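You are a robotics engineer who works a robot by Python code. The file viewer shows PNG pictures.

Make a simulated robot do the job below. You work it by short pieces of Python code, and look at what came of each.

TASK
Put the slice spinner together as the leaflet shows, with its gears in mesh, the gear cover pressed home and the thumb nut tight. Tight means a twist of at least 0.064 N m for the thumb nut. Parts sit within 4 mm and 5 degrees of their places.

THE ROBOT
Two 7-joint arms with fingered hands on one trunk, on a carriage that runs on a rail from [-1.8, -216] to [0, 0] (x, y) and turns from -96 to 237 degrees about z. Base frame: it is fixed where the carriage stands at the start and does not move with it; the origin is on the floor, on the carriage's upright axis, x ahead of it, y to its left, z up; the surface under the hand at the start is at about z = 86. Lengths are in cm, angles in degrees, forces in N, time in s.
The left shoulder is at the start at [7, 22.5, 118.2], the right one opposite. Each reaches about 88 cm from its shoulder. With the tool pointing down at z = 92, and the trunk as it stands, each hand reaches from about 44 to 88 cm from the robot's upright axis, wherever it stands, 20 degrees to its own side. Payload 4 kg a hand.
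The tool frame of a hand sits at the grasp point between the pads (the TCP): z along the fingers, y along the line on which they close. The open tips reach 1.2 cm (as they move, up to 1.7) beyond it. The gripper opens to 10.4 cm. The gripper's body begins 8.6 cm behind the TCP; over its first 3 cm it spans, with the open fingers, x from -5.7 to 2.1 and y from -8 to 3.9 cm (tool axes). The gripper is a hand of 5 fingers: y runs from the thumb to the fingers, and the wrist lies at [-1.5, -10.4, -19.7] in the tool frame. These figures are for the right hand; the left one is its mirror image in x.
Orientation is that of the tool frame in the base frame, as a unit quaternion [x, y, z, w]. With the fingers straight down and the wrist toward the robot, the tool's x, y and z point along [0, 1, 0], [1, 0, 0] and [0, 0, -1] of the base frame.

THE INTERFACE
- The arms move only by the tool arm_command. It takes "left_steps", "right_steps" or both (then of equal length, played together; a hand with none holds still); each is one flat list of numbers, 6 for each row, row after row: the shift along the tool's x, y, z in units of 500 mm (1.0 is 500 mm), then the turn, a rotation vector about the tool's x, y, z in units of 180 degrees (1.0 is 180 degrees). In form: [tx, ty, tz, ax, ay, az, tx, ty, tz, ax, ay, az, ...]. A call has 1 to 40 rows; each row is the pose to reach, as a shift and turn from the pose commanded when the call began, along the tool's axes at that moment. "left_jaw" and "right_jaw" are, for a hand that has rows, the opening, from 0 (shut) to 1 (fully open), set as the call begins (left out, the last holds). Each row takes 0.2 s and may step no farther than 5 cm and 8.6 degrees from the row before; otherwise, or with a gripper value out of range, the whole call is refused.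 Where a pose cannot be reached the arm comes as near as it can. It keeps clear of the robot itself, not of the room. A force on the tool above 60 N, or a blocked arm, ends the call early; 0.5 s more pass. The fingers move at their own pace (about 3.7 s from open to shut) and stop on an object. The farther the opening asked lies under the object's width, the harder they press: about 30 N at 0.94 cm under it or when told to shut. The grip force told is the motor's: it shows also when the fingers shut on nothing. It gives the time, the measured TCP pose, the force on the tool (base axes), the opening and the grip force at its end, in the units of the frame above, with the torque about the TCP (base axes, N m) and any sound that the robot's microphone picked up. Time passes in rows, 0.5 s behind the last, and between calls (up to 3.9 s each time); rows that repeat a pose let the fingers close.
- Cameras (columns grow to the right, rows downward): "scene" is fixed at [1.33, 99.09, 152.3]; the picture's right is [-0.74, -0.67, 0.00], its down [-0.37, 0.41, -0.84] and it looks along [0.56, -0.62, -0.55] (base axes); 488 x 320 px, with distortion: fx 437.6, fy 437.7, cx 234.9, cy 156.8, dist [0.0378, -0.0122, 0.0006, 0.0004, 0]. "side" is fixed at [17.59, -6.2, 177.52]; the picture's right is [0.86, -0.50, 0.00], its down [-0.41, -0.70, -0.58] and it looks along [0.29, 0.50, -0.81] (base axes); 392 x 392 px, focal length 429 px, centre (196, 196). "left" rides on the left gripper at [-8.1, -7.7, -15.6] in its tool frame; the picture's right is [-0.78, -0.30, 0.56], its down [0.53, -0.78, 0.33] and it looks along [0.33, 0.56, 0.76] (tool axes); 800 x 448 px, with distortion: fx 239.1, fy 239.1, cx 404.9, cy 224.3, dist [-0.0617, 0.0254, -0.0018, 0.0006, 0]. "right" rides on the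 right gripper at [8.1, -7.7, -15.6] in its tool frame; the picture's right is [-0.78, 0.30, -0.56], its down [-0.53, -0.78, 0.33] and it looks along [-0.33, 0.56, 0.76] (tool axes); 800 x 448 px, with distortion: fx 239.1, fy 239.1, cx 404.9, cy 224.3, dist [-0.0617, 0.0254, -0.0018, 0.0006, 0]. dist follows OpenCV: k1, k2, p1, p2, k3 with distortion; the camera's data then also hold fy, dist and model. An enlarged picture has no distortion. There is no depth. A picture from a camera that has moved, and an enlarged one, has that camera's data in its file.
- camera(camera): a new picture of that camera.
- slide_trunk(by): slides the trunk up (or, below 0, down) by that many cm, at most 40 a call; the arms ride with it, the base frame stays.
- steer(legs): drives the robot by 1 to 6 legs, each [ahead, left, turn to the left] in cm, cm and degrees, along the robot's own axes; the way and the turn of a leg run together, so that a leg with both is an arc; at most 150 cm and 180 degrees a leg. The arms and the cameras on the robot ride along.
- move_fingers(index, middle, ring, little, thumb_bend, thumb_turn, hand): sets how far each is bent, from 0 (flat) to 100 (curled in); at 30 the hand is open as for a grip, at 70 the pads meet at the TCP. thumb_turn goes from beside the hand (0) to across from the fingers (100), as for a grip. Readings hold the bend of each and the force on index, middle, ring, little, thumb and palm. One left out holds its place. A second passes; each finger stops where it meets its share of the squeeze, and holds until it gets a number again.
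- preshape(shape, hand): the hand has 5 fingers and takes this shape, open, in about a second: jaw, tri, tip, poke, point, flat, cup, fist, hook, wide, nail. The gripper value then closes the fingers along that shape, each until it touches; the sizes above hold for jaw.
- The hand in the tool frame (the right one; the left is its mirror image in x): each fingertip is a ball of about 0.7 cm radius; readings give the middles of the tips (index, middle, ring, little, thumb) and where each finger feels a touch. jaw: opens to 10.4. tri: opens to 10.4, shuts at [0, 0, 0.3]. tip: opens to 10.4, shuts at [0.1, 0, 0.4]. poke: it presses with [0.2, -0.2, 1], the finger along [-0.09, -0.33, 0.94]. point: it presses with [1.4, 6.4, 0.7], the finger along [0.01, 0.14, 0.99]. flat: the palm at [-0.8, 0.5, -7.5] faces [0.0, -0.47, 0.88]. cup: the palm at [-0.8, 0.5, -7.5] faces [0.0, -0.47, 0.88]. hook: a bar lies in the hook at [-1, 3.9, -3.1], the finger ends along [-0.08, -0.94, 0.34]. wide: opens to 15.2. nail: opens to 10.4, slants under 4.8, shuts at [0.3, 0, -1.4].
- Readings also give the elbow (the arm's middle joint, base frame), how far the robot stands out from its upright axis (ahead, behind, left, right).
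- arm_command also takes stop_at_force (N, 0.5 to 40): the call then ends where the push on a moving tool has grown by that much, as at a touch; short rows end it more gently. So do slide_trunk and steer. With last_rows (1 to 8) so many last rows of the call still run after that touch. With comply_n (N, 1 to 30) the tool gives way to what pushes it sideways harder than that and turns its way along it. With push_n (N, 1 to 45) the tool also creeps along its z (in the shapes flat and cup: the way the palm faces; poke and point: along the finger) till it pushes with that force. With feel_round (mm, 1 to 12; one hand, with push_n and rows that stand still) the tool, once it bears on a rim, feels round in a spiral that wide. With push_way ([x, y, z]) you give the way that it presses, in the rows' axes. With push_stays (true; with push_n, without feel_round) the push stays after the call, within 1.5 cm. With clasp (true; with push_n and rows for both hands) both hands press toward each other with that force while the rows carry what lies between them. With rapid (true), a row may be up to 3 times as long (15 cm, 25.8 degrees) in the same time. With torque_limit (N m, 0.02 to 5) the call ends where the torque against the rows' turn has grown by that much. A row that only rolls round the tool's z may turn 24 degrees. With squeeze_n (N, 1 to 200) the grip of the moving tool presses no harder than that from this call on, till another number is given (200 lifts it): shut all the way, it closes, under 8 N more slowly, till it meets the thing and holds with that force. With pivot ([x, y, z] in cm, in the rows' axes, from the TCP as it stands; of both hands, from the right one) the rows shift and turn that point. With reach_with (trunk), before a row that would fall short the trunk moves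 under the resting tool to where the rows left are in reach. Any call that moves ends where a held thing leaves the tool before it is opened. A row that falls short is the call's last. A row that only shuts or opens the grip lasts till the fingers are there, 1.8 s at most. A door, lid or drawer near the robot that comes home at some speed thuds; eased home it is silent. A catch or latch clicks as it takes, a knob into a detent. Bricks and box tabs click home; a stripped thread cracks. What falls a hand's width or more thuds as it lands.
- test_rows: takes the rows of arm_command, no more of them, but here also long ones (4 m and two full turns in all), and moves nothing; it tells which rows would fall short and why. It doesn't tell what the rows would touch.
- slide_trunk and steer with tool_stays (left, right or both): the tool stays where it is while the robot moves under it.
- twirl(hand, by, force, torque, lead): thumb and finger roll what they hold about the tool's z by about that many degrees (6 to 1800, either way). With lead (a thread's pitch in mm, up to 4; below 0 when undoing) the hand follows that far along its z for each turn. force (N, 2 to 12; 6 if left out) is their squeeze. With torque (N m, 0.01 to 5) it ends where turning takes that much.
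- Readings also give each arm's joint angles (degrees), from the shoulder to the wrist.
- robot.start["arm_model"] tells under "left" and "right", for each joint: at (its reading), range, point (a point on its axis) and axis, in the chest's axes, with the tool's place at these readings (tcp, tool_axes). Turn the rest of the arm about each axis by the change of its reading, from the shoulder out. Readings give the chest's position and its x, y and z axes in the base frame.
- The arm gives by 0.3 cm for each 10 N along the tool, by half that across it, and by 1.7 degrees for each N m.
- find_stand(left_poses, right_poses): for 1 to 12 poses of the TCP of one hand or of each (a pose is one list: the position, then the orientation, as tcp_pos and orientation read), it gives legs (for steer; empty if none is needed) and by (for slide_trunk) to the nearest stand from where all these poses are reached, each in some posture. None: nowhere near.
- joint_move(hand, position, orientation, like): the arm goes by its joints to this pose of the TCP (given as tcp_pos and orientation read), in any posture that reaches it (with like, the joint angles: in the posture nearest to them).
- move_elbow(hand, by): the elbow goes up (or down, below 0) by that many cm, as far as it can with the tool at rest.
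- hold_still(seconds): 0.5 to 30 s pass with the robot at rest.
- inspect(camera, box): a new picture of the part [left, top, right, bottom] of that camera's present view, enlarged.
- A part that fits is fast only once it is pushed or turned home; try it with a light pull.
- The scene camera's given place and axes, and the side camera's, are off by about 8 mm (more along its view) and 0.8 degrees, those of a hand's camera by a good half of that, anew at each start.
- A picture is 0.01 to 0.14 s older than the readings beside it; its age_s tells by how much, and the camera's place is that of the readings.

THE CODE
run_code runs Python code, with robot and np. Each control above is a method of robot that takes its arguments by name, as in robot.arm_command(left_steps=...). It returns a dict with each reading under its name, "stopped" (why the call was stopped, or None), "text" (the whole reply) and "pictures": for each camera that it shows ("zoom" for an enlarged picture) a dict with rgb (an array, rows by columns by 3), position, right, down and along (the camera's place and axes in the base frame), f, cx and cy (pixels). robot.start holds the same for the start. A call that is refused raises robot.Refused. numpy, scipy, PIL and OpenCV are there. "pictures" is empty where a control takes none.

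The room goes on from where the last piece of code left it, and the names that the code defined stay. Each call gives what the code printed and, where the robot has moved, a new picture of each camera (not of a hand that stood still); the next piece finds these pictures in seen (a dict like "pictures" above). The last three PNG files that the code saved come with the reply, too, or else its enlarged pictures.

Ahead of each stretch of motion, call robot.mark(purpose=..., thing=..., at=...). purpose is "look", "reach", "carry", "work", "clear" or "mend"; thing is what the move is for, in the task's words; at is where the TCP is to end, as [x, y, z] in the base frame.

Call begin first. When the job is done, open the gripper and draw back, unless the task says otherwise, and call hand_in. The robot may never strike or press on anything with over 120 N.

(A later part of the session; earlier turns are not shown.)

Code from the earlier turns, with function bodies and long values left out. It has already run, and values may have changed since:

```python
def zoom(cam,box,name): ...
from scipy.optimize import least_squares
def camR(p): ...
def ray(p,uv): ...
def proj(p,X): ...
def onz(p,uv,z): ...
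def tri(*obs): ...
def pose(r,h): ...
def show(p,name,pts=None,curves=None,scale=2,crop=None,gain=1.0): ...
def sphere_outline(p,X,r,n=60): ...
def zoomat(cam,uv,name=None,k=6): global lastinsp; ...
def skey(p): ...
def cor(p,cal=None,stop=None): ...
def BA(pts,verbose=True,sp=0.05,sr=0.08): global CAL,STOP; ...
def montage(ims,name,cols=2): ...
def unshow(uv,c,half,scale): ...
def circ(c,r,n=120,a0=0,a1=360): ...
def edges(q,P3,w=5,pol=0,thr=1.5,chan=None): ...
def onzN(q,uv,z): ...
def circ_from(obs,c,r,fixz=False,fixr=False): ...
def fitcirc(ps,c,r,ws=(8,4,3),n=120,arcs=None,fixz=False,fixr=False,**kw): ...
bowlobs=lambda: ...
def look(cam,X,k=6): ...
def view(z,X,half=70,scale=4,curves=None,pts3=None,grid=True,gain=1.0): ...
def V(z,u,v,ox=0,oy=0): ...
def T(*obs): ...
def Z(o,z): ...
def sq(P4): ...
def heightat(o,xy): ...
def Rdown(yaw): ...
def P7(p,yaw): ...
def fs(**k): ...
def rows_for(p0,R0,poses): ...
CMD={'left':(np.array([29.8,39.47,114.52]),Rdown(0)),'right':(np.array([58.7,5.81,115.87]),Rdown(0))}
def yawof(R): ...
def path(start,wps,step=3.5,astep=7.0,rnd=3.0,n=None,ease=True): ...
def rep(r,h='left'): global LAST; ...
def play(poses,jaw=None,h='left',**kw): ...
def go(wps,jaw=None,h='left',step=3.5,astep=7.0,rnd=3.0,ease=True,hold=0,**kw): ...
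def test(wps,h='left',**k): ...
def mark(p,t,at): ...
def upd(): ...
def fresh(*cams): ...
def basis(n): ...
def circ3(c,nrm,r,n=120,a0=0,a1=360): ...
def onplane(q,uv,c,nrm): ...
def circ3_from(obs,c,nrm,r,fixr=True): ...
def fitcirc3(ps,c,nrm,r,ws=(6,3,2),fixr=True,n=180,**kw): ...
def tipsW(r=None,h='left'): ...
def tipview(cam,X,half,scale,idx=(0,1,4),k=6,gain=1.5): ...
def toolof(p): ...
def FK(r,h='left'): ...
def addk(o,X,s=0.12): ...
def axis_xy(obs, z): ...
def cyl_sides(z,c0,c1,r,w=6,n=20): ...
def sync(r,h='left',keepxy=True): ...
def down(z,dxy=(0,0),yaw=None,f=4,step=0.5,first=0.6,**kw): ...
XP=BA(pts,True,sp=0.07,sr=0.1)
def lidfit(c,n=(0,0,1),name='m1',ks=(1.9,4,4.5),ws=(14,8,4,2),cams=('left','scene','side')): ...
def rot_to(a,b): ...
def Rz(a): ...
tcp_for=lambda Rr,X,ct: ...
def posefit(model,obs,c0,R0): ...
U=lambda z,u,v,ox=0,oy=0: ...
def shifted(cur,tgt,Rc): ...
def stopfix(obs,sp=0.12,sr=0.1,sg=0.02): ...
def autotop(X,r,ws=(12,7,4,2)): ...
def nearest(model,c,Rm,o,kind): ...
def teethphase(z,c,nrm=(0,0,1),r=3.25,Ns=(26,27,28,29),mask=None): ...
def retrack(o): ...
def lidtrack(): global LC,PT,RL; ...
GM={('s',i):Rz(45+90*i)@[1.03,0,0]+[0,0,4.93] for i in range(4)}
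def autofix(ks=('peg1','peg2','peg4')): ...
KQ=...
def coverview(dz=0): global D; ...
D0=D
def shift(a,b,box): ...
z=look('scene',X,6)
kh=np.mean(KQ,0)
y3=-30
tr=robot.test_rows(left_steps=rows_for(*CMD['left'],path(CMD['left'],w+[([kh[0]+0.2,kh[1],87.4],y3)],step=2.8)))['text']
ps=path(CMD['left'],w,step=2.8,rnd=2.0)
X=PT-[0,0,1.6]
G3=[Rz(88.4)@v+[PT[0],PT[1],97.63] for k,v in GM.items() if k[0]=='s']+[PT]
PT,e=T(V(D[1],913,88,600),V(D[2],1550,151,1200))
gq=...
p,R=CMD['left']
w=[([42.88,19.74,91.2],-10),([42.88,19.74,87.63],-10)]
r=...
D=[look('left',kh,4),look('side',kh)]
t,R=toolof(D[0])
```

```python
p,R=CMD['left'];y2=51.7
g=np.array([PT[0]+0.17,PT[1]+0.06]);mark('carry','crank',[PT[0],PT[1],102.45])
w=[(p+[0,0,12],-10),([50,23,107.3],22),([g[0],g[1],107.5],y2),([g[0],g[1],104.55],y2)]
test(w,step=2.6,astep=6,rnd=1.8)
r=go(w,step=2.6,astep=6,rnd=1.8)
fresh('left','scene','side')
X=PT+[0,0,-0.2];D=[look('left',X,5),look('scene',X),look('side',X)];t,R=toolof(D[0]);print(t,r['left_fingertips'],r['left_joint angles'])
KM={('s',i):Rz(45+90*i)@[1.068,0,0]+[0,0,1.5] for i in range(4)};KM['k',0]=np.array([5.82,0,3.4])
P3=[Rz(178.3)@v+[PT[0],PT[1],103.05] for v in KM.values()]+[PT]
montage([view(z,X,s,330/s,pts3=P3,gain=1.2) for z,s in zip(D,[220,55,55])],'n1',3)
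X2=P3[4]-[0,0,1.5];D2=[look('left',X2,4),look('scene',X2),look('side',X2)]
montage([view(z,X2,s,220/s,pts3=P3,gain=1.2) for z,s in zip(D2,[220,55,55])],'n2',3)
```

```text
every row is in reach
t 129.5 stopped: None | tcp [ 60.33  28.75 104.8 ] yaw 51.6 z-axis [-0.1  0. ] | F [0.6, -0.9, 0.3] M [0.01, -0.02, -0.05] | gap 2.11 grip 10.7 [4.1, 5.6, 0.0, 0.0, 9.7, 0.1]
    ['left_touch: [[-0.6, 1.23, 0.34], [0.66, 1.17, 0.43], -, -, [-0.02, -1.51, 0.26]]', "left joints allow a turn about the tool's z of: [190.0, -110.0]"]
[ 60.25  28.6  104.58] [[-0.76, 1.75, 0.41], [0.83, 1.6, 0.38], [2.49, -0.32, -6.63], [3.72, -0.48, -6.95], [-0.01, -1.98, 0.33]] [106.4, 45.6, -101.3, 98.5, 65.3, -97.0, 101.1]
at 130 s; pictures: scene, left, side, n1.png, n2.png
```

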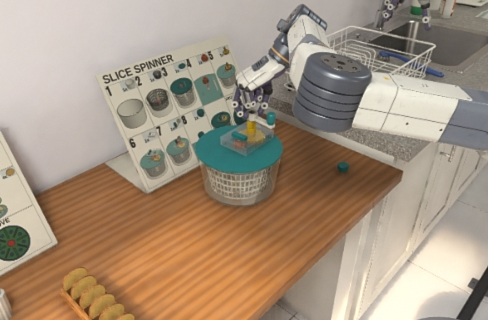

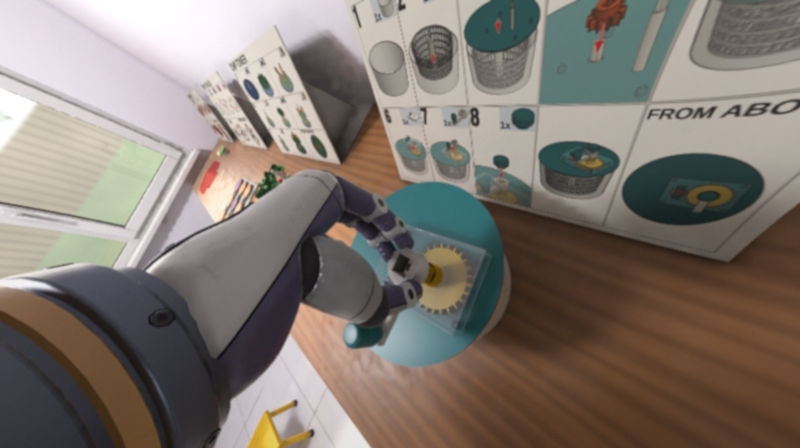

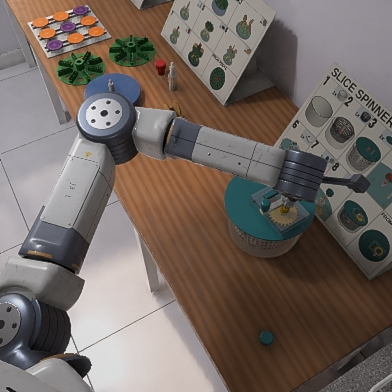

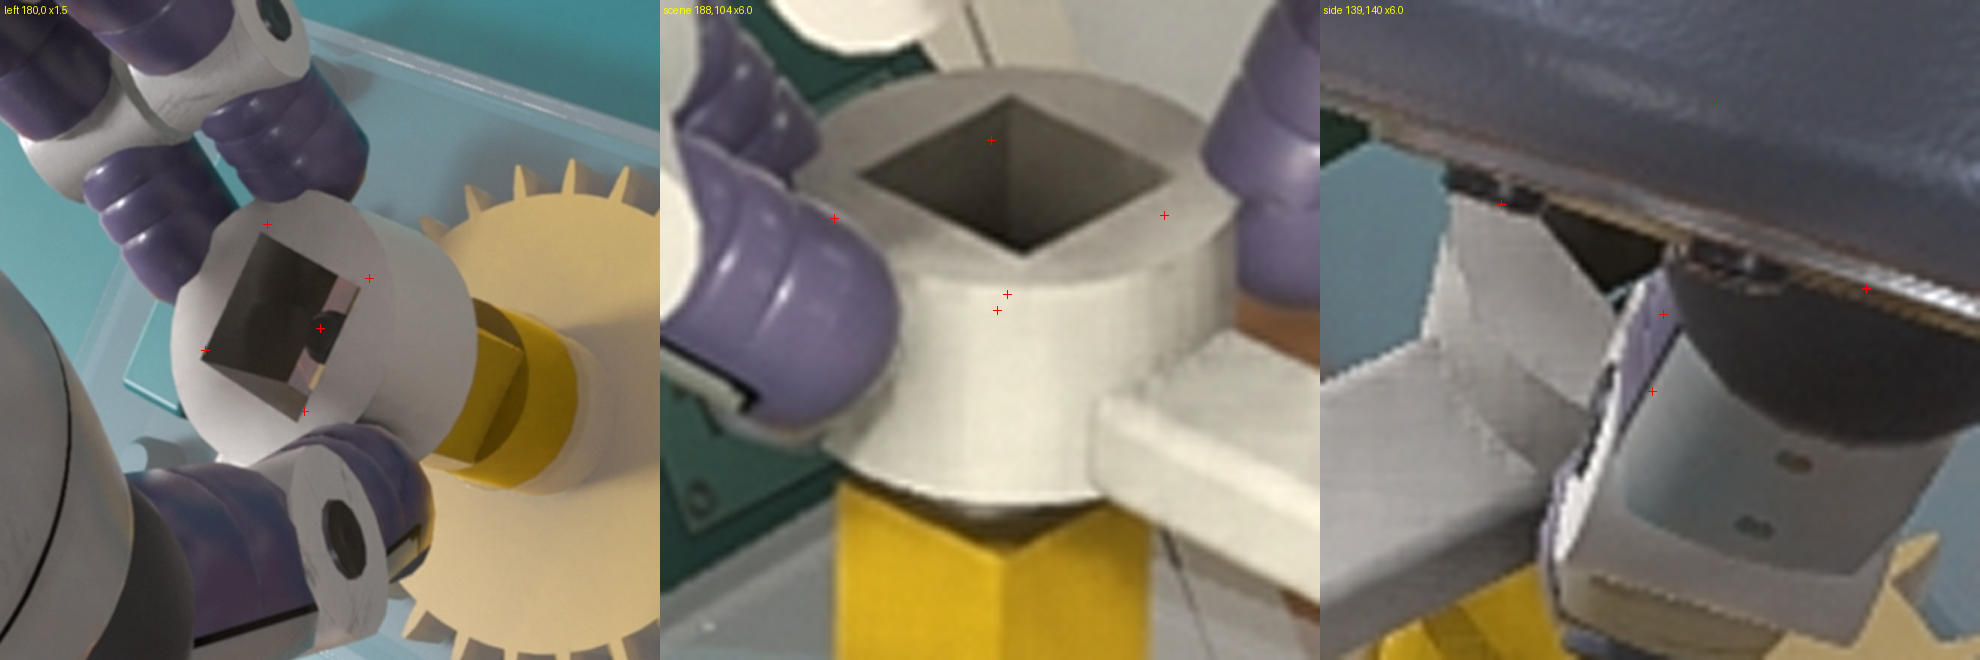

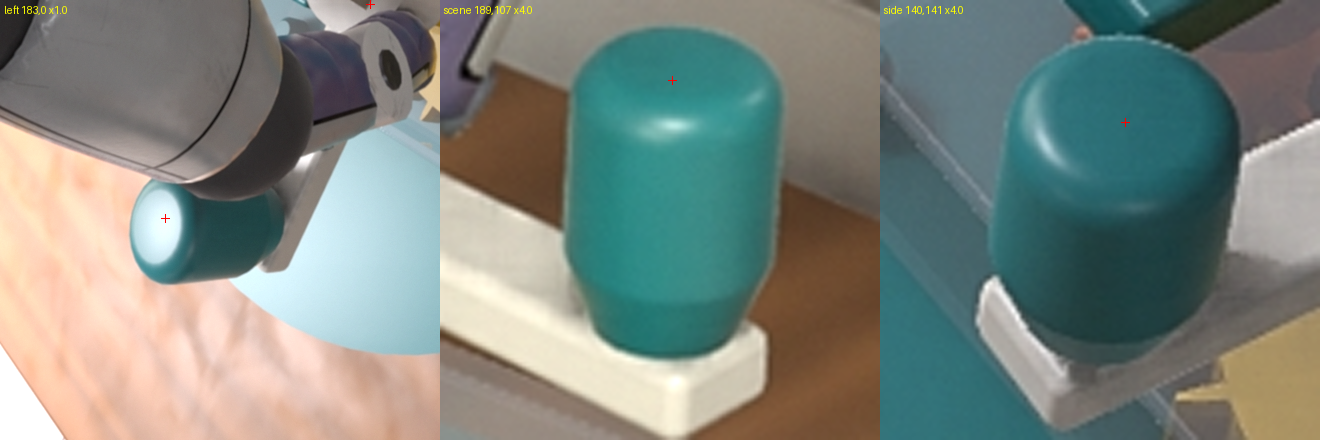

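```python
GC=np.array([60.36,28.76,97.65]);Rg=Rz(-1.7)
cb=lambda a:GC+Rg@Rz(a)@[1.03,0,0]+[0,0,3.43]
stopfix([(cb(-45),V(D[0],525,351)),(cb(-135),V(D[0],473,465))])
c0=np.array([PT[0],PT[1],103.3]);R0=Rz(178.3)
obs=[nearest(KM,c0,R0,V(D[0],u,v),'s') for u,v in [(260,231),(361,288),(297,422),(200,358)]]+[nearest(KM,c0,R0,V(D[1],u,v,660),'s') for u,v in [(854,174),(1010,92),(1177,176),(1023,257)]]
obs+=[(('k',0),V(D2[1],677,68,440)),(('k',0),V(D2[2],1130,108,880)),(('k',0),V(D2[0],158,229))]
kc,Rk,e=posefit(KM,obs,c0,R0);print(kc,Rk[:2,2]*57.3,np.degrees(np.arctan2(Rk[1,0],Rk[0,0])),e)
print('bottom circle',circ_from([(cor(D[0]),[V(D[0],u,v)[1] for u,v in [(440,249),(466,285),(477,335),(470,390),(448,438)]]),(cor(D[1]),[V(D[1],u,v,660)[1] for u,v in [(835,456),(900,490),(1000,505),(1080,500)]])],kc,1.456,fixr=True))
montage([view(z,X,s,330/s,pts3=[Rk@v+kc for v in KM.values()]+[PT],curves=[circ3(kc,Rk[:,2],1.456,200),circ(PT,0.2,50),circ(GC+[0,0,3.43],1.05,200)],gain=1.2) for z,s in zip(D[:2],[220,55])],'n1',2)
```

```text
stopfix [0.06 0.08 0.02] [ 0.02 -0.01 -0.01] [0.01 0.01]
[ 60.35  28.65 103.35] [-1.02  1.12] 177.72514034104444 [0.02 0.01 0.02 0.02 0.04 0.03 0.02 0.03 0.03 0.09 0.02]
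bottom circle (array([ 60.32,  28.68, 103.21]), np.float64(1.456), 0.007484196350675987)
at 130 s; pictures: n1.png
```

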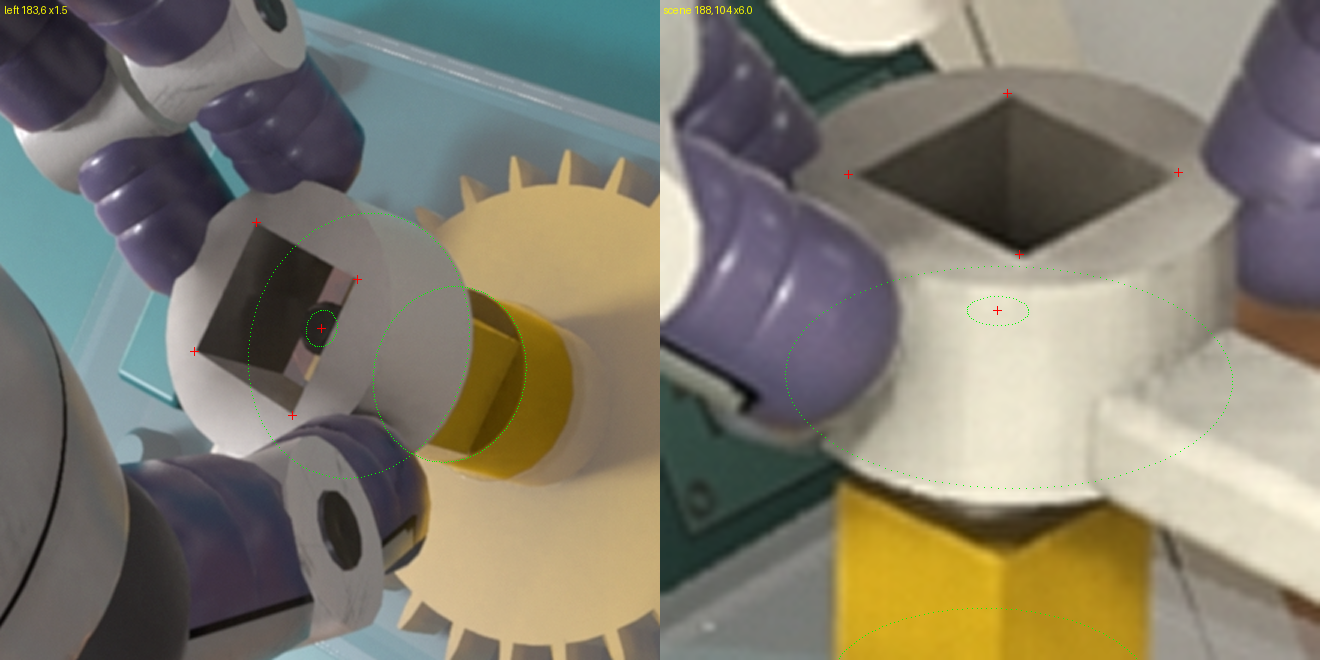

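```python
kb=np.array([60.33,28.67,103.23]);Rc=Rz(178.3)@Rk.T
r=go([shifted(kb,[60.34,28.73,102.9],Rc)],step=0.2,astep=1.0,ease=False,stop_at_force=3)
if r['stopped']: sync(r)
KM={('s',i):Rz(45+90*i)@[1.06,0,0]+[0,0,1.6] for i in range(4)};KM['k',0]=np.array([5.82,0,3.5])
def crankview(zb):
    global D,D2
    fresh('left')
    X=np.array([PT[0],PT[1],zb+0.4]);D=[look('left',X,5),look('scene',X),look('side',X)];t,R=toolof(D[0]);print(t)
    P3=[Rz(178.3)@v+[PT[0],PT[1],zb] for v in KM.values()]+[PT]
    X2=P3[4]-[0,0,1.5];D2=[look('left',X2,4),look('scene',X2),look('side',X2)]
    montage([view(z,X,s,330/s,pts3=P3,gain=1.2) for z,s in zip(D[:2],[220,55])],'n1',2)
    montage([view(z,X2,s,220/s,pts3=P3,gain=1.2) for z,s in zip(D2,[220,55,55])],'n2',3)
crankview(102.8)
```

```text
t 130.4 stopped: None | tcp [ 60.29  28.92 104.28] yaw 52.3 z-axis [-1.1  1.1] | F [0.1, 0.0, 0.5] M [-0.01, 0.02, -0.04] | gap 2.11 grip 10.6 [4.1, 5.5, 0.0, 0.0, 9.7, 0.0]
    ['left_touch: [[-0.61, 1.2, 0.35], [0.59, 1.13, 0.39], -, -, [-0.03, -1.47, 0.33]]', "left joints allow a turn about the tool's z of: [190.0, -100.0]"]
[ 60.33  28.9  104.2 ]
at 130 s; pictures: scene, left, side, n1.png, n2.png
```

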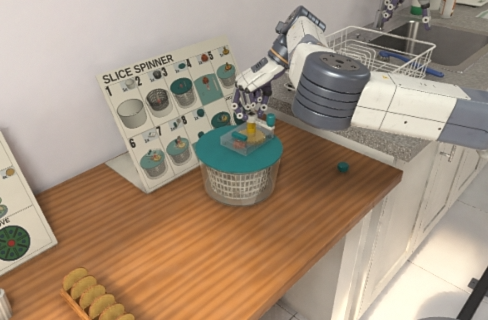

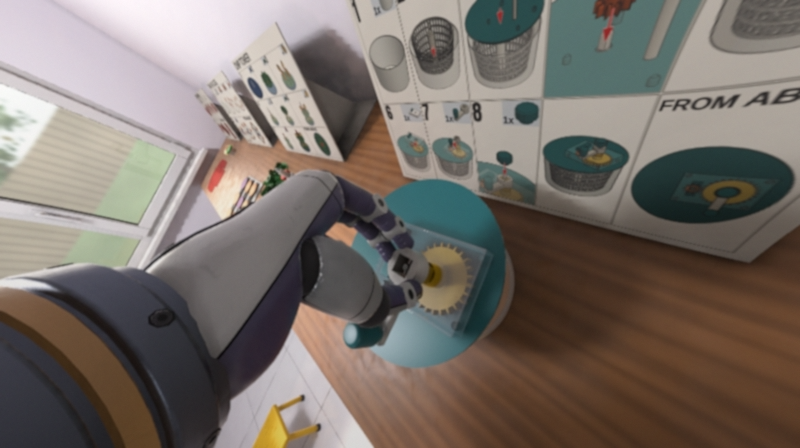

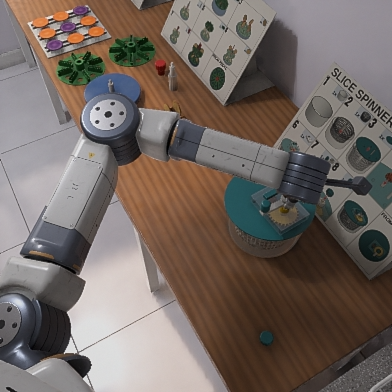

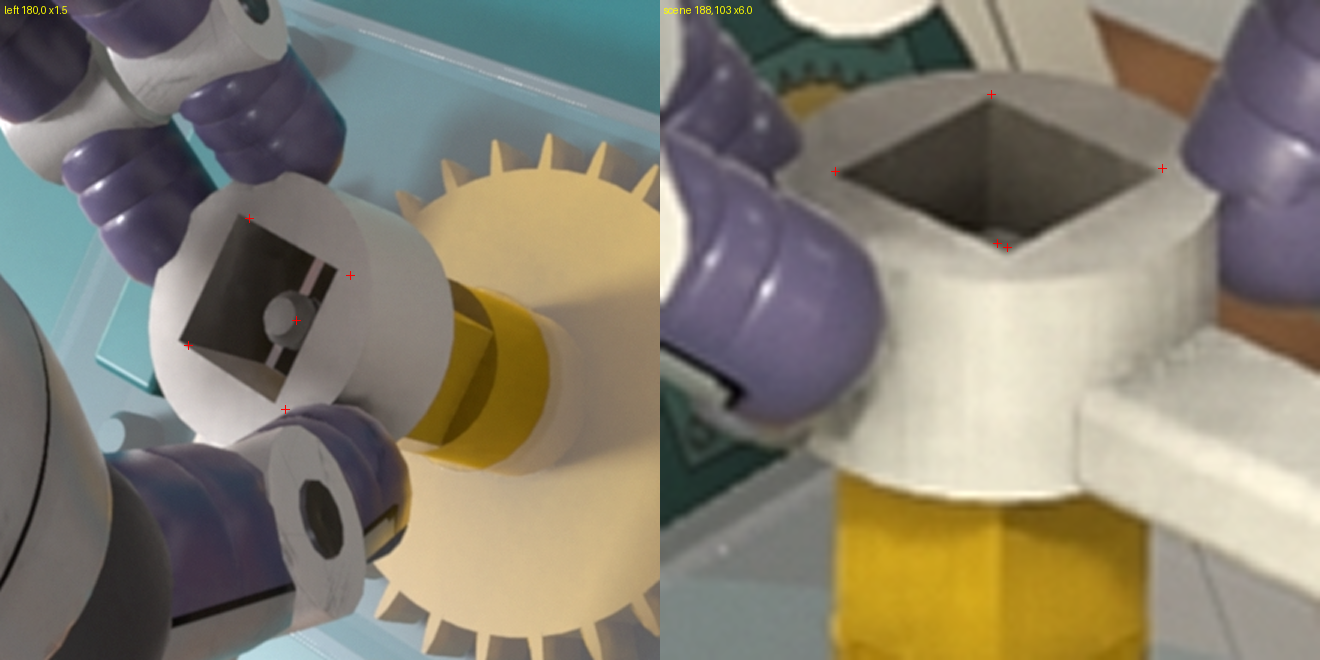

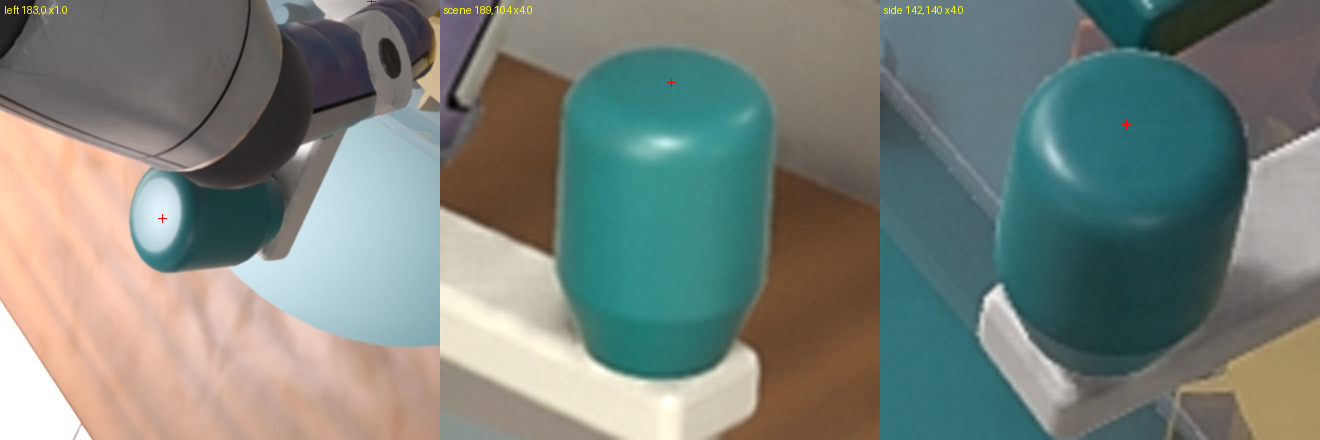

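```python
stopfix([(cb(-45),V(D[0],494,333)),(cb(-135),V(D[0],441,447)),(PT,V(D[0],280,319))])
c0=np.array([PT[0],PT[1],102.8])
obs=[nearest(KM,c0,R0,V(D[0],u,v),'s') for u,v in [(239,213),(339,269),(276,403),(179,340)]]+[nearest(KM,c0,R0,V(D[1],u,v,660),'s') for u,v in [(834,173),(992,96),(1157,173),(1003,253)]]
obs+=[(('k',0),V(D2[1],669,87,440)),(('k',0),V(D2[2],1137,121,880)),(('k',0),V(D2[0],158,218))]
kc,Rk,e=posefit(KM,obs,c0,R0);print(kc,Rk[:2,2]*57.3,np.degrees(np.arctan2(Rk[1,0],Rk[0,0])),e)
```

```text
stopfix [ 0.04 -0.05 -0.15] [-0.01  0.01 -0.01] [0.   0.02 0.04]
[ 60.4   28.76 102.77] [-0.11 -0.01] 178.36950839650143 [0.02 0.02 0.02 0.01 0.03 0.04 0.01 0.02 0.02 0.07 0.02]
at 130 s; pictures: none, as the robot has not moved
```

```python
p,R=CMD['left']
r=play([(p+[-0.03,0,-d],R) for d in (0.05,0.15,0.3,0.5,0.75,1.0,1.25,1.5,1.7,1.82)],stop_at_force=3)
if r['stopped']: sync(r)
crankview(101.08)
```

```text
t 132.9 stopped: None | tcp [ 60.45  28.88 102.61] yaw 52.3 z-axis [-1.1  1. ] | F [0.0, -1.3, -0.6] M [0.03, 0.01, -0.04] | gap 1.97 grip 13.1 [4.4, 7.2, 0.1, 0.0, 11.6, 0.1]
    ['left_touch: [[-0.75, 1.2, 0.35], [0.54, 1.22, 0.42], -, -, [0.11, -1.45, 0.3]]', "left joints allow a turn about the tool's z of: [190.0, -100.0]"]
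[ 60.29  28.7  102.45]
at 133 s; pictures: scene, left, side, n1.png, n2.png
```

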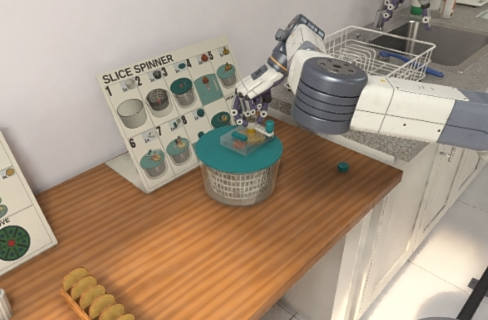

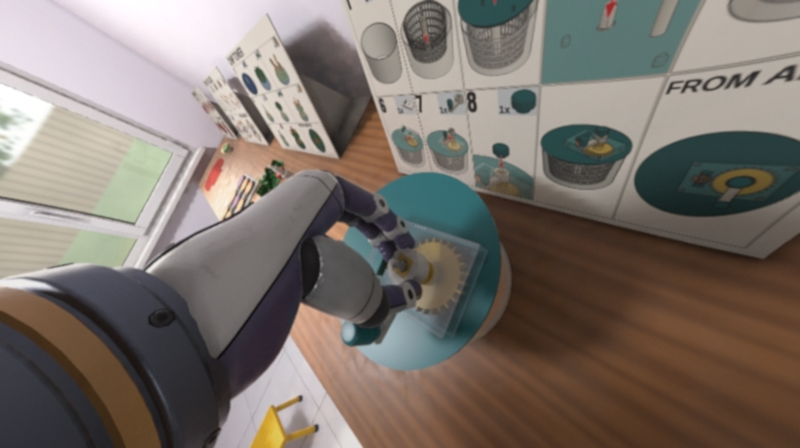

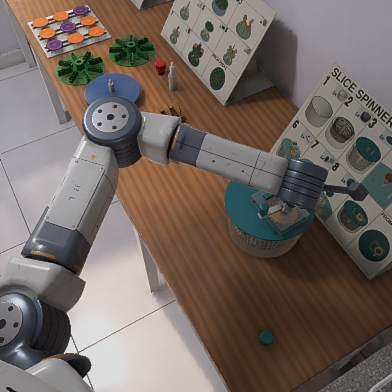

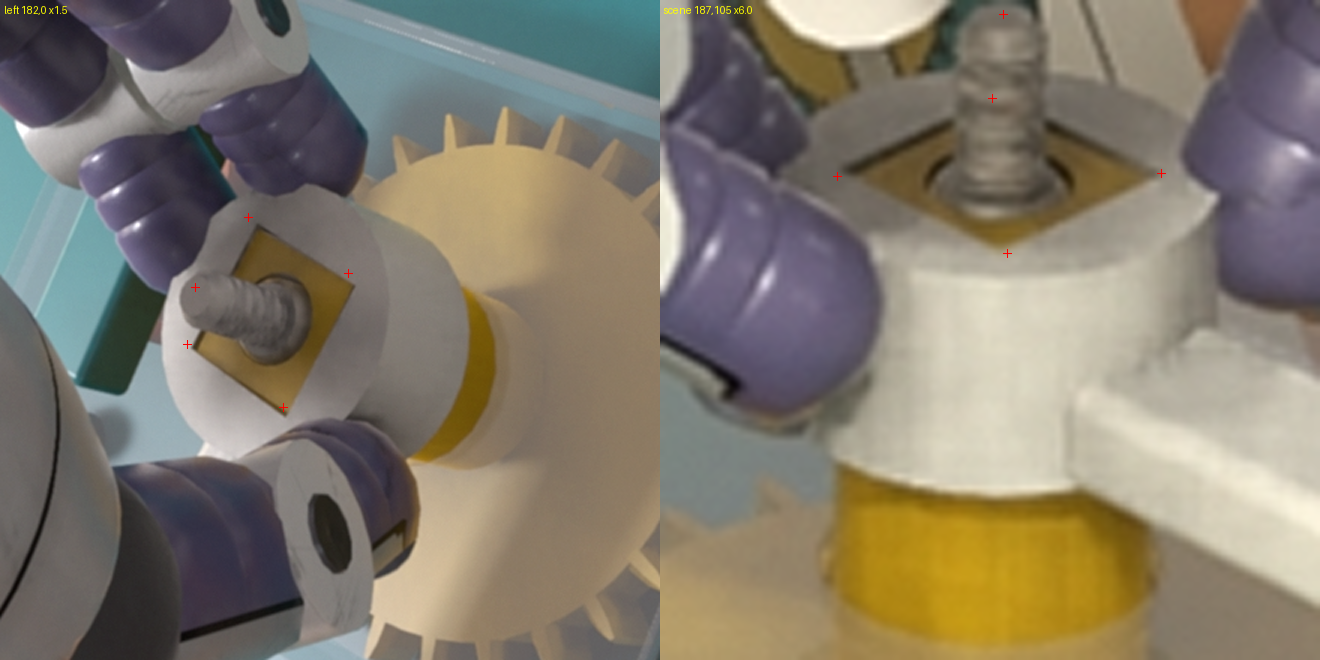

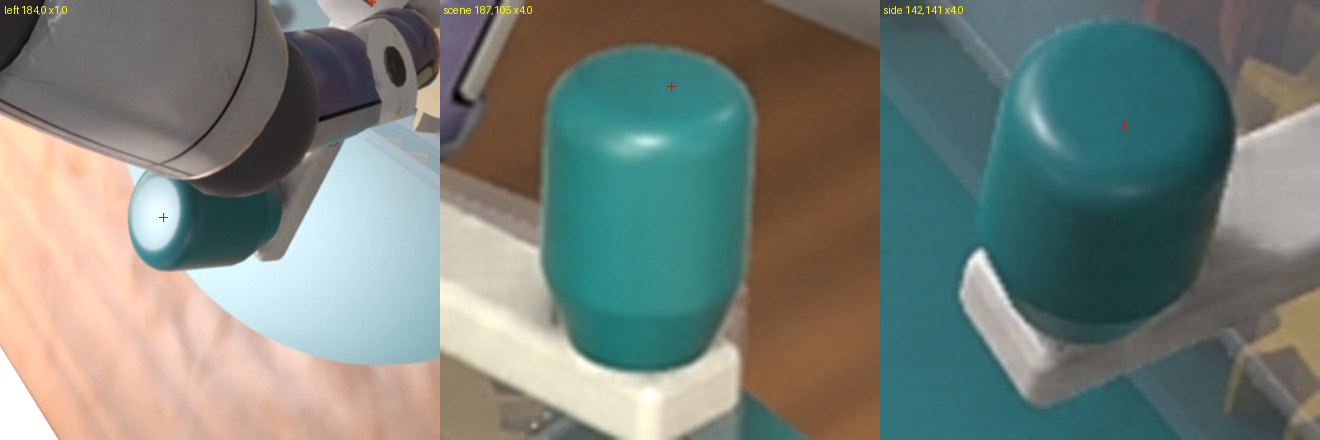

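```python
p,R=CMD['left'];nt=XP['nut_top'];y3=-10
w=[(p+[0,0,7.5],R),([nt[0]+1.5,nt[1]+1.5,107],y3+5),([nt[0]+0.17,nt[1]+0.02,92.5],y3)]
tr=robot.test_rows(left_steps=rows_for(*CMD['left'],path(CMD['left'],w+[([nt[0]+0.17,nt[1],87.9],y3)],step=2.8)))['text'];print(tr)
assert tr.startswith('every row')
r=go([(p-[0,0,0.2],R)],step=0.2,ease=False)
mark('clear','crank',p+[0,0,7.5])
r=play([CMD['left']],jaw=0.36)
assert r['left_finger_gap']>3.3
mark('reach','thumb nut',[nt[0],nt[1],87.8])
r=go(w,step=2.8,rnd=2.0)
print(r['left_elbow'],r['left_joint angles'])
r=rep(robot.preshape(shape='tip',hand='left'))
fresh('left','scene','side')
X=PT-[0,0,1.3];D=[look('left',nt,4),look('scene',X),look('side',X)];print(toolof(D[0])[0])
montage([view(D[0],nt,150,2,pts3=[nt],gain=1.5),view(D[1],X,50,6,pts3=[PT]),view(D[2],X,50,6,pts3=[PT])],'n1',3)
```

```text
every row is in reach
left fingertips at the last pose, as now bent (base frame): [[45.8, 9.2, 87.5], [46.1, 10.9, 87.5], [44.5, 12.9, 94.5], [44.6, 14.1, 94.9], [42.4, 10.7, 87.6]]
t 133.5 stopped: None | tcp [ 60.34  28.85 102.35] yaw 52.3 z-axis [-1.1  1. ] | F [-0.6, 1.4, 1.4] M [0.0, -0.01, 0.01] | gap 1.97 grip 14.7 [5.7, 8.1, 0.0, 0.0, 13.4, 0.1]
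    ['left_touch: [[-0.59, 1.17, 0.4], [0.59, 1.23, 0.34], -, -, [-0.01, -1.54, 0.31]]', "left joints allow a turn about the tool's z of: [190.0, -100.0]"]
t 134.8 stopped: None | tcp [ 60.36  28.93 102.31] yaw 52.3 z-axis [-1.1  1.1] | F [0.0, 0.2, 0.3] M [0.05, 0.0, -0.02] | gap 3.7 grip 0.2 [0.0, 0.1, 0.0, 0.0, 0.0, 0.0]
    ['left_mean force: [0.16, 0.17, 0.73]', 'right_mean force: [0.1, 0.03, 0.0]', "left joints allow a turn about the tool's z of: [190.0, -100.0]"]
t 139.0 stopped: None | tcp [44.39 10.34 92.47] yaw -10.1 z-axis [-0.1  0.2] | F [0.8, 1.0, -0.4] M [-0.01, -0.02, -0.01] | gap 3.69 grip 0.0 [0.0, 0.1, 0.0, 0.0, 0.1, 0.0]
    ["left joints allow a turn about the tool's z of: [240.0, -90.0]"]
[32.48, 44.95, 118.24] [91.7, 44.7, -104.7, 134.3, 43.8, -75.7, 88.4]
t 139.9 stopped: None | tcp [44.39 10.34 92.52] yaw -10.1 z-axis [-0.1  0.1] | F [-0.1, 0.6, -0.9] M [0.01, 0.0, 0.01] | gap 9.86 grip 0.1 [0.1, 0.0, 0.1, 0.0, 0.0, 0.0]
[44.39 10.3  92.43]
at 140 s; pictures: scene, left, side, n1.png
```

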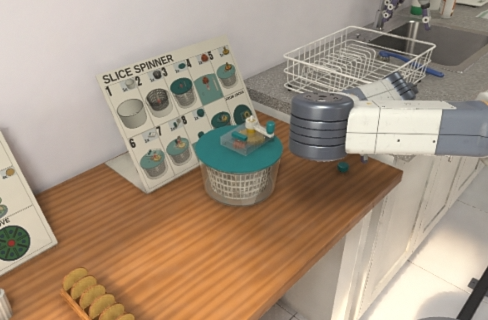

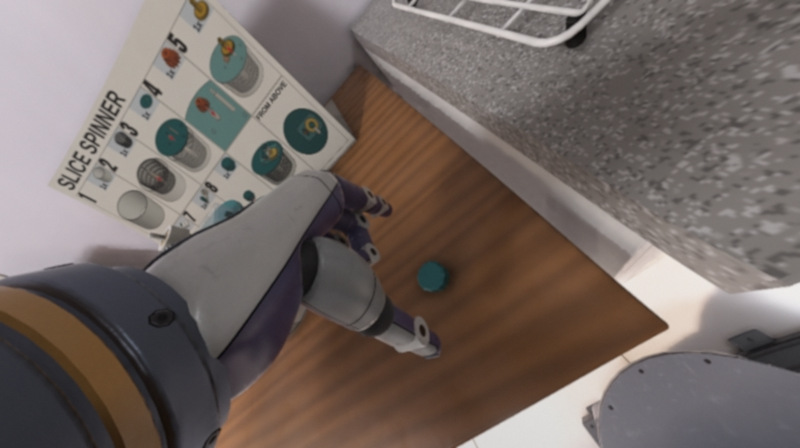

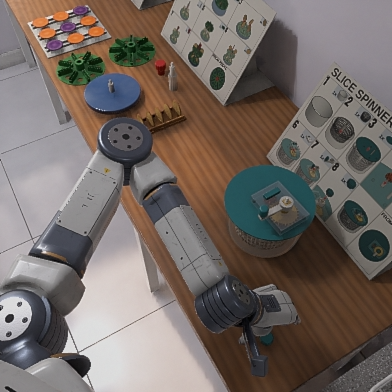

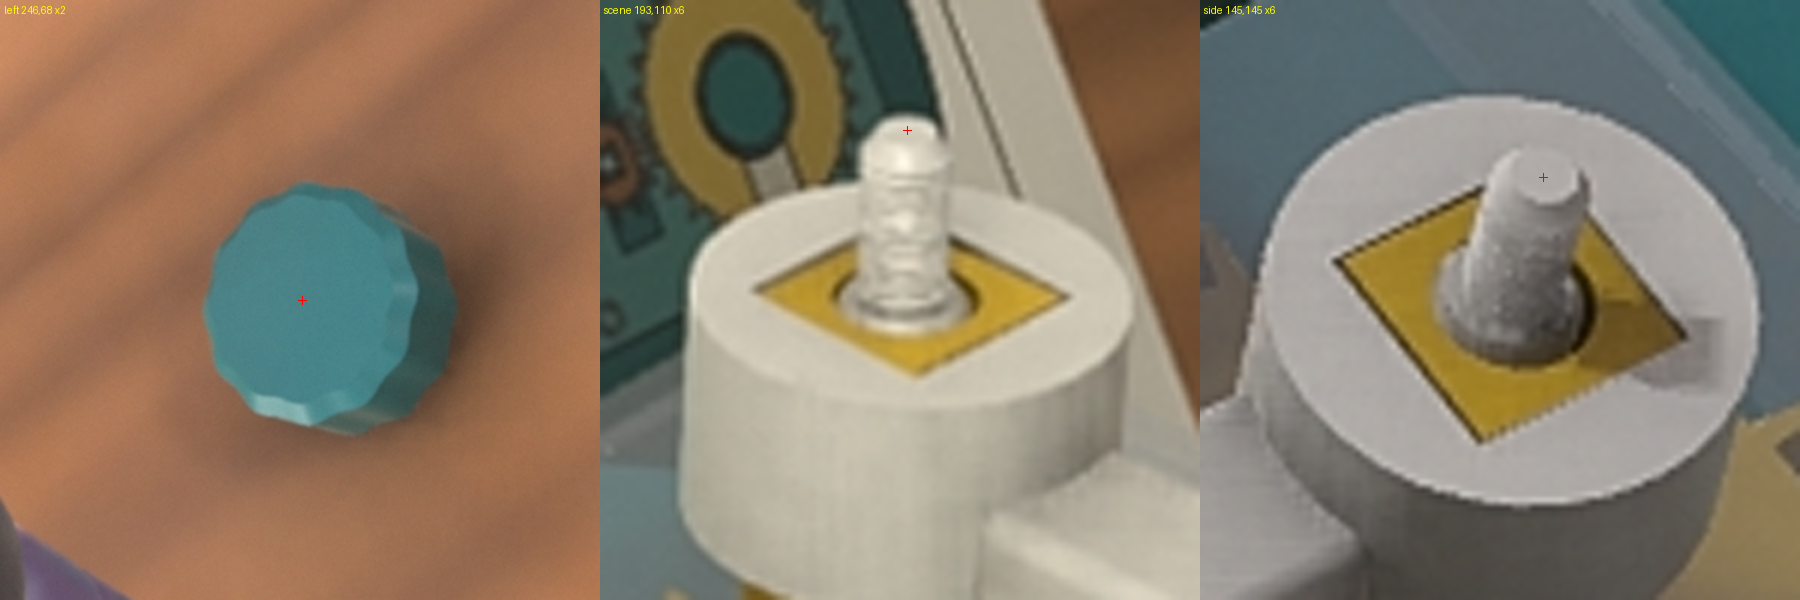

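```python
PT,e=T(V(D[1],907,129,600),V(D[2],1545,177,1200));print(PT,e)
L=np.array([Z(V(D[0],u,v),87.87) for u,v in [(307,182),(355,188),(395,230),(418,293),(407,353),(368,403),(314,426),(258,416),(219,370),(204,308)]])
s=least_squares(lambda x:np.linalg.norm(L[:,:2]-x[:2],axis=1)-x[2],[44.4,10.3,1.4]).x
a=np.degrees(np.arctan2(*(L[:,:2]-s[:2]).T[::-1]));ph=np.degrees(np.angle(np.mean(np.exp(12j*np.radians(a)))))/12;print(s,a,ph)
y3=min([ph+15+30*k for k in range(-3,3)],key=lambda y:abs(y+10));print(y3)
p,R=CMD['left'];t=toolof(D[0])[0];g=p[:2]+0.5*(s[:2]-t[:2])
r=go([([g[0],g[1],90],y3),([g[0],g[1],87.8],y3)],step=0.65,rnd=0.3,jaw=0.37)
fresh('left');D=[look('left',nt,4)];t,R=toolof(D[0]);print(t,r['left_fingertips'])
r=play([CMD['left']],jaw=0.0,squeeze_n=8);print(r['left_fingertips'])
fresh('left');D=[look('left',nt,4),look('scene',nt),look('side',nt)];t,R=toolof(D[0]);print(t)
montage([view(z,nt,s_,300/s_,pts3=[nt],curves=[circ(nt,1.22,200)],gain=1.5) for z,s_ in zip(D,[200,60,60])],'n1',3)
```

```text
[ 60.36  28.75 103.87] [0.0, 0.0]
[44.43 10.36  1.43] [ -34.04  -60.36  -90.81 -123.63 -151.21  179.24  149.59  119.27   87.81   55.53] -1.8436772917847284
-16.84367729178473
t 142.3 stopped: None | tcp [44.27 10.5  87.69] yaw -16.7 z-axis [-0.2  0.3] | F [-0.5, 0.8, 0.8] M [0.04, 0.01, 0.0] | gap 3.84 grip 0.0 [0.0, 0.0, 0.1, 0.0, 0.1, 0.1]
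    ["left joints allow a turn about the tool's z of: [50.0, -100.0]"]
[44.29 10.45 87.68] [[0.0, 2.58, 0.45], [0.86, -0.41, -4.72], [2.52, -0.71, -5.46], [3.59, -0.8, -6.08], [-0.1, -2.68, 0.27]]
t 143.8 stopped: None | tcp [44.26 10.49 87.7 ] yaw -16.7 z-axis [-0.2  0.3] | F [0.0, 0.5, -0.5] M [-0.03, 0.02, 0.0] | gap 2.46 grip 8.0 [6.3, 0.0, 0.1, 0.0, 6.4, 0.0]
    ['left_mean force: [0.06, -0.05, 0.08]', 'left_touch: [[-0.03, 1.45, 0.36], -, -, -, [0.02, -1.28, 0.3]]', 'right_mean force: [0.04, 0.17, -0.02]', "left joints allow a turn about the tool's z of: [50.0, -100.0]"]
[[0.0, 1.89, 0.42], [0.93, -0.36, -5.24], [2.43, -0.66, -5.95], [3.65, -0.66, -6.59], [-0.03, -1.83, 0.32]]
[44.28 10.45 87.69]
at 144 s; pictures: scene, left, side, n1.png
```

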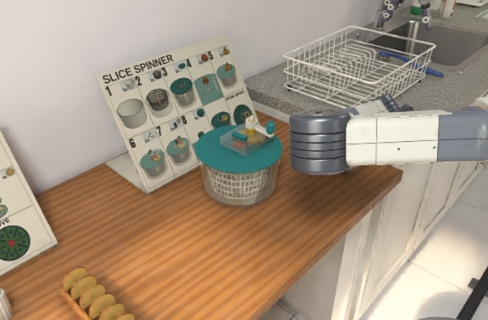

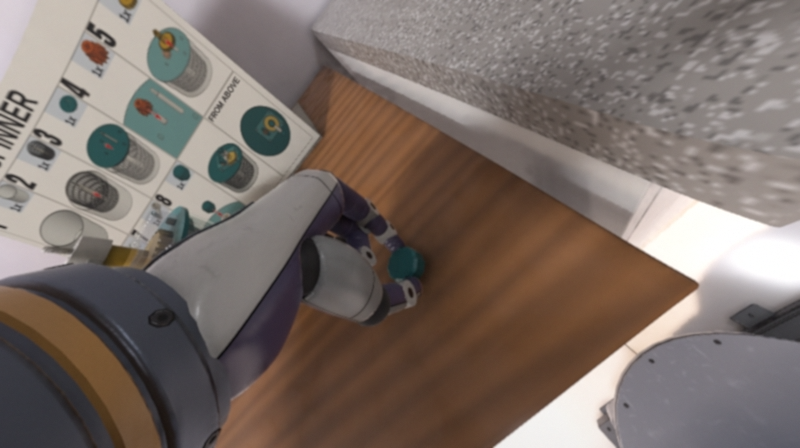

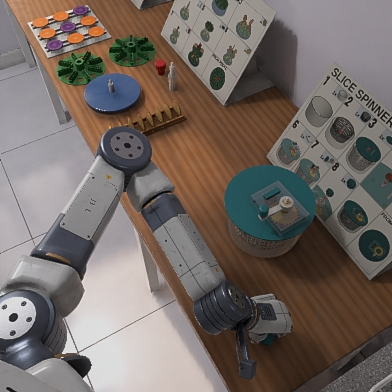

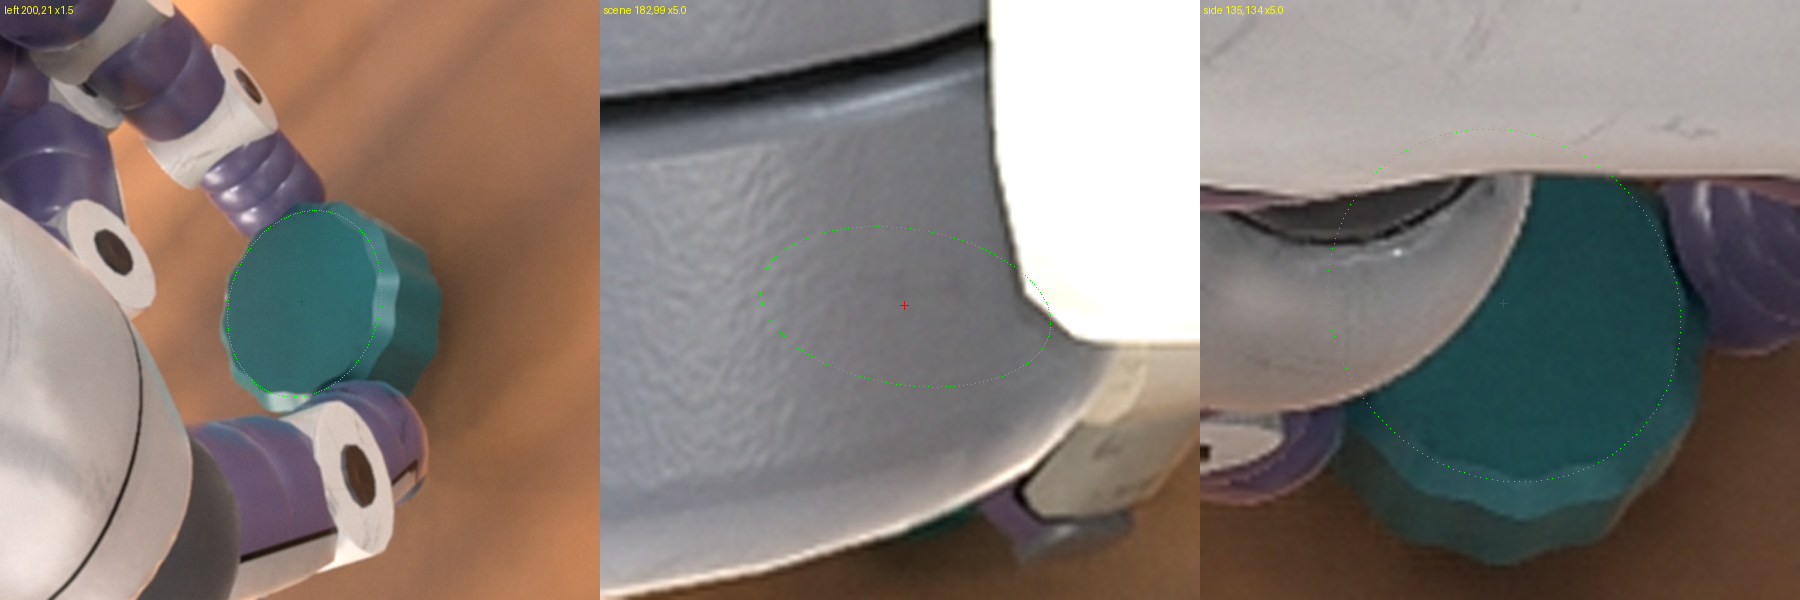

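```python
p,R=CMD['left'];y2=20;N0=D[0]
g=PT-Rdown(y2)@[-0.08,0.1,0]+[0.17,0.03,0];mark('carry','thumb nut',[PT[0],PT[1],105.1])
w=[(p+[0,0,12],y3),([52,19,108.5],3),([g[0],g[1],108.7],y2),([g[0],g[1],105.95],y2)]
test(w,step=2.6,astep=6,rnd=1.8)
r=go(w,step=2.6,astep=6,rnd=1.8)
def nutview(zb,nrm=(0,0,1),c=None,new=True):
    global D
    X=np.array([PT[0],PT[1],zb+0.6])
    if new:
        fresh('left');D=[look('left',X,5),look('scene',X),look('side',X)];print(toolof(D[0])[0])
    c=np.array([PT[0],PT[1],zb]) if c is None else c;n=np.array(nrm,float)
    montage([view(z,X,s,330/s,pts3=[PT],curves=[circ3(c+1.8*n,n,1.22,200),circ([PT[0],PT[1],102.62],1.456,200)],gain=1.4) for z,s in zip(D,[220,55,55])],'n1',3)
print(r['left_fingertips'],r['left_joint angles']);nutview(104.4)
```

```text
every row is in reach
t 148.1 stopped: None | tcp [ 60.35  28.83 105.96] yaw 19.8 z-axis [-0.1  0.1] | F [0.5, -0.3, -0.7] M [-0.01, -0.01, 0.01] | gap 2.5 grip 8.1 [7.4, 0.0, 0.0, 0.1, 7.4, 0.0]
    ['left_touch: [[0.0, 1.45, 0.47], -, -, -, [-0.16, -1.17, 0.25]]', "left joints allow a turn about the tool's z of: [160.0, -140.0]"]
[[0.0, 1.89, 0.42], [0.92, -0.24, -5.77], [2.51, -0.44, -6.5], [3.69, -0.58, -7.13], [-0.14, -1.8, 0.31]] [108.0, 55.1, -100.3, 104.0, 66.4, -78.6, 70.7]
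[ 60.39  28.9  105.89]
at 148 s; pictures: scene, left, side, n1.png
```

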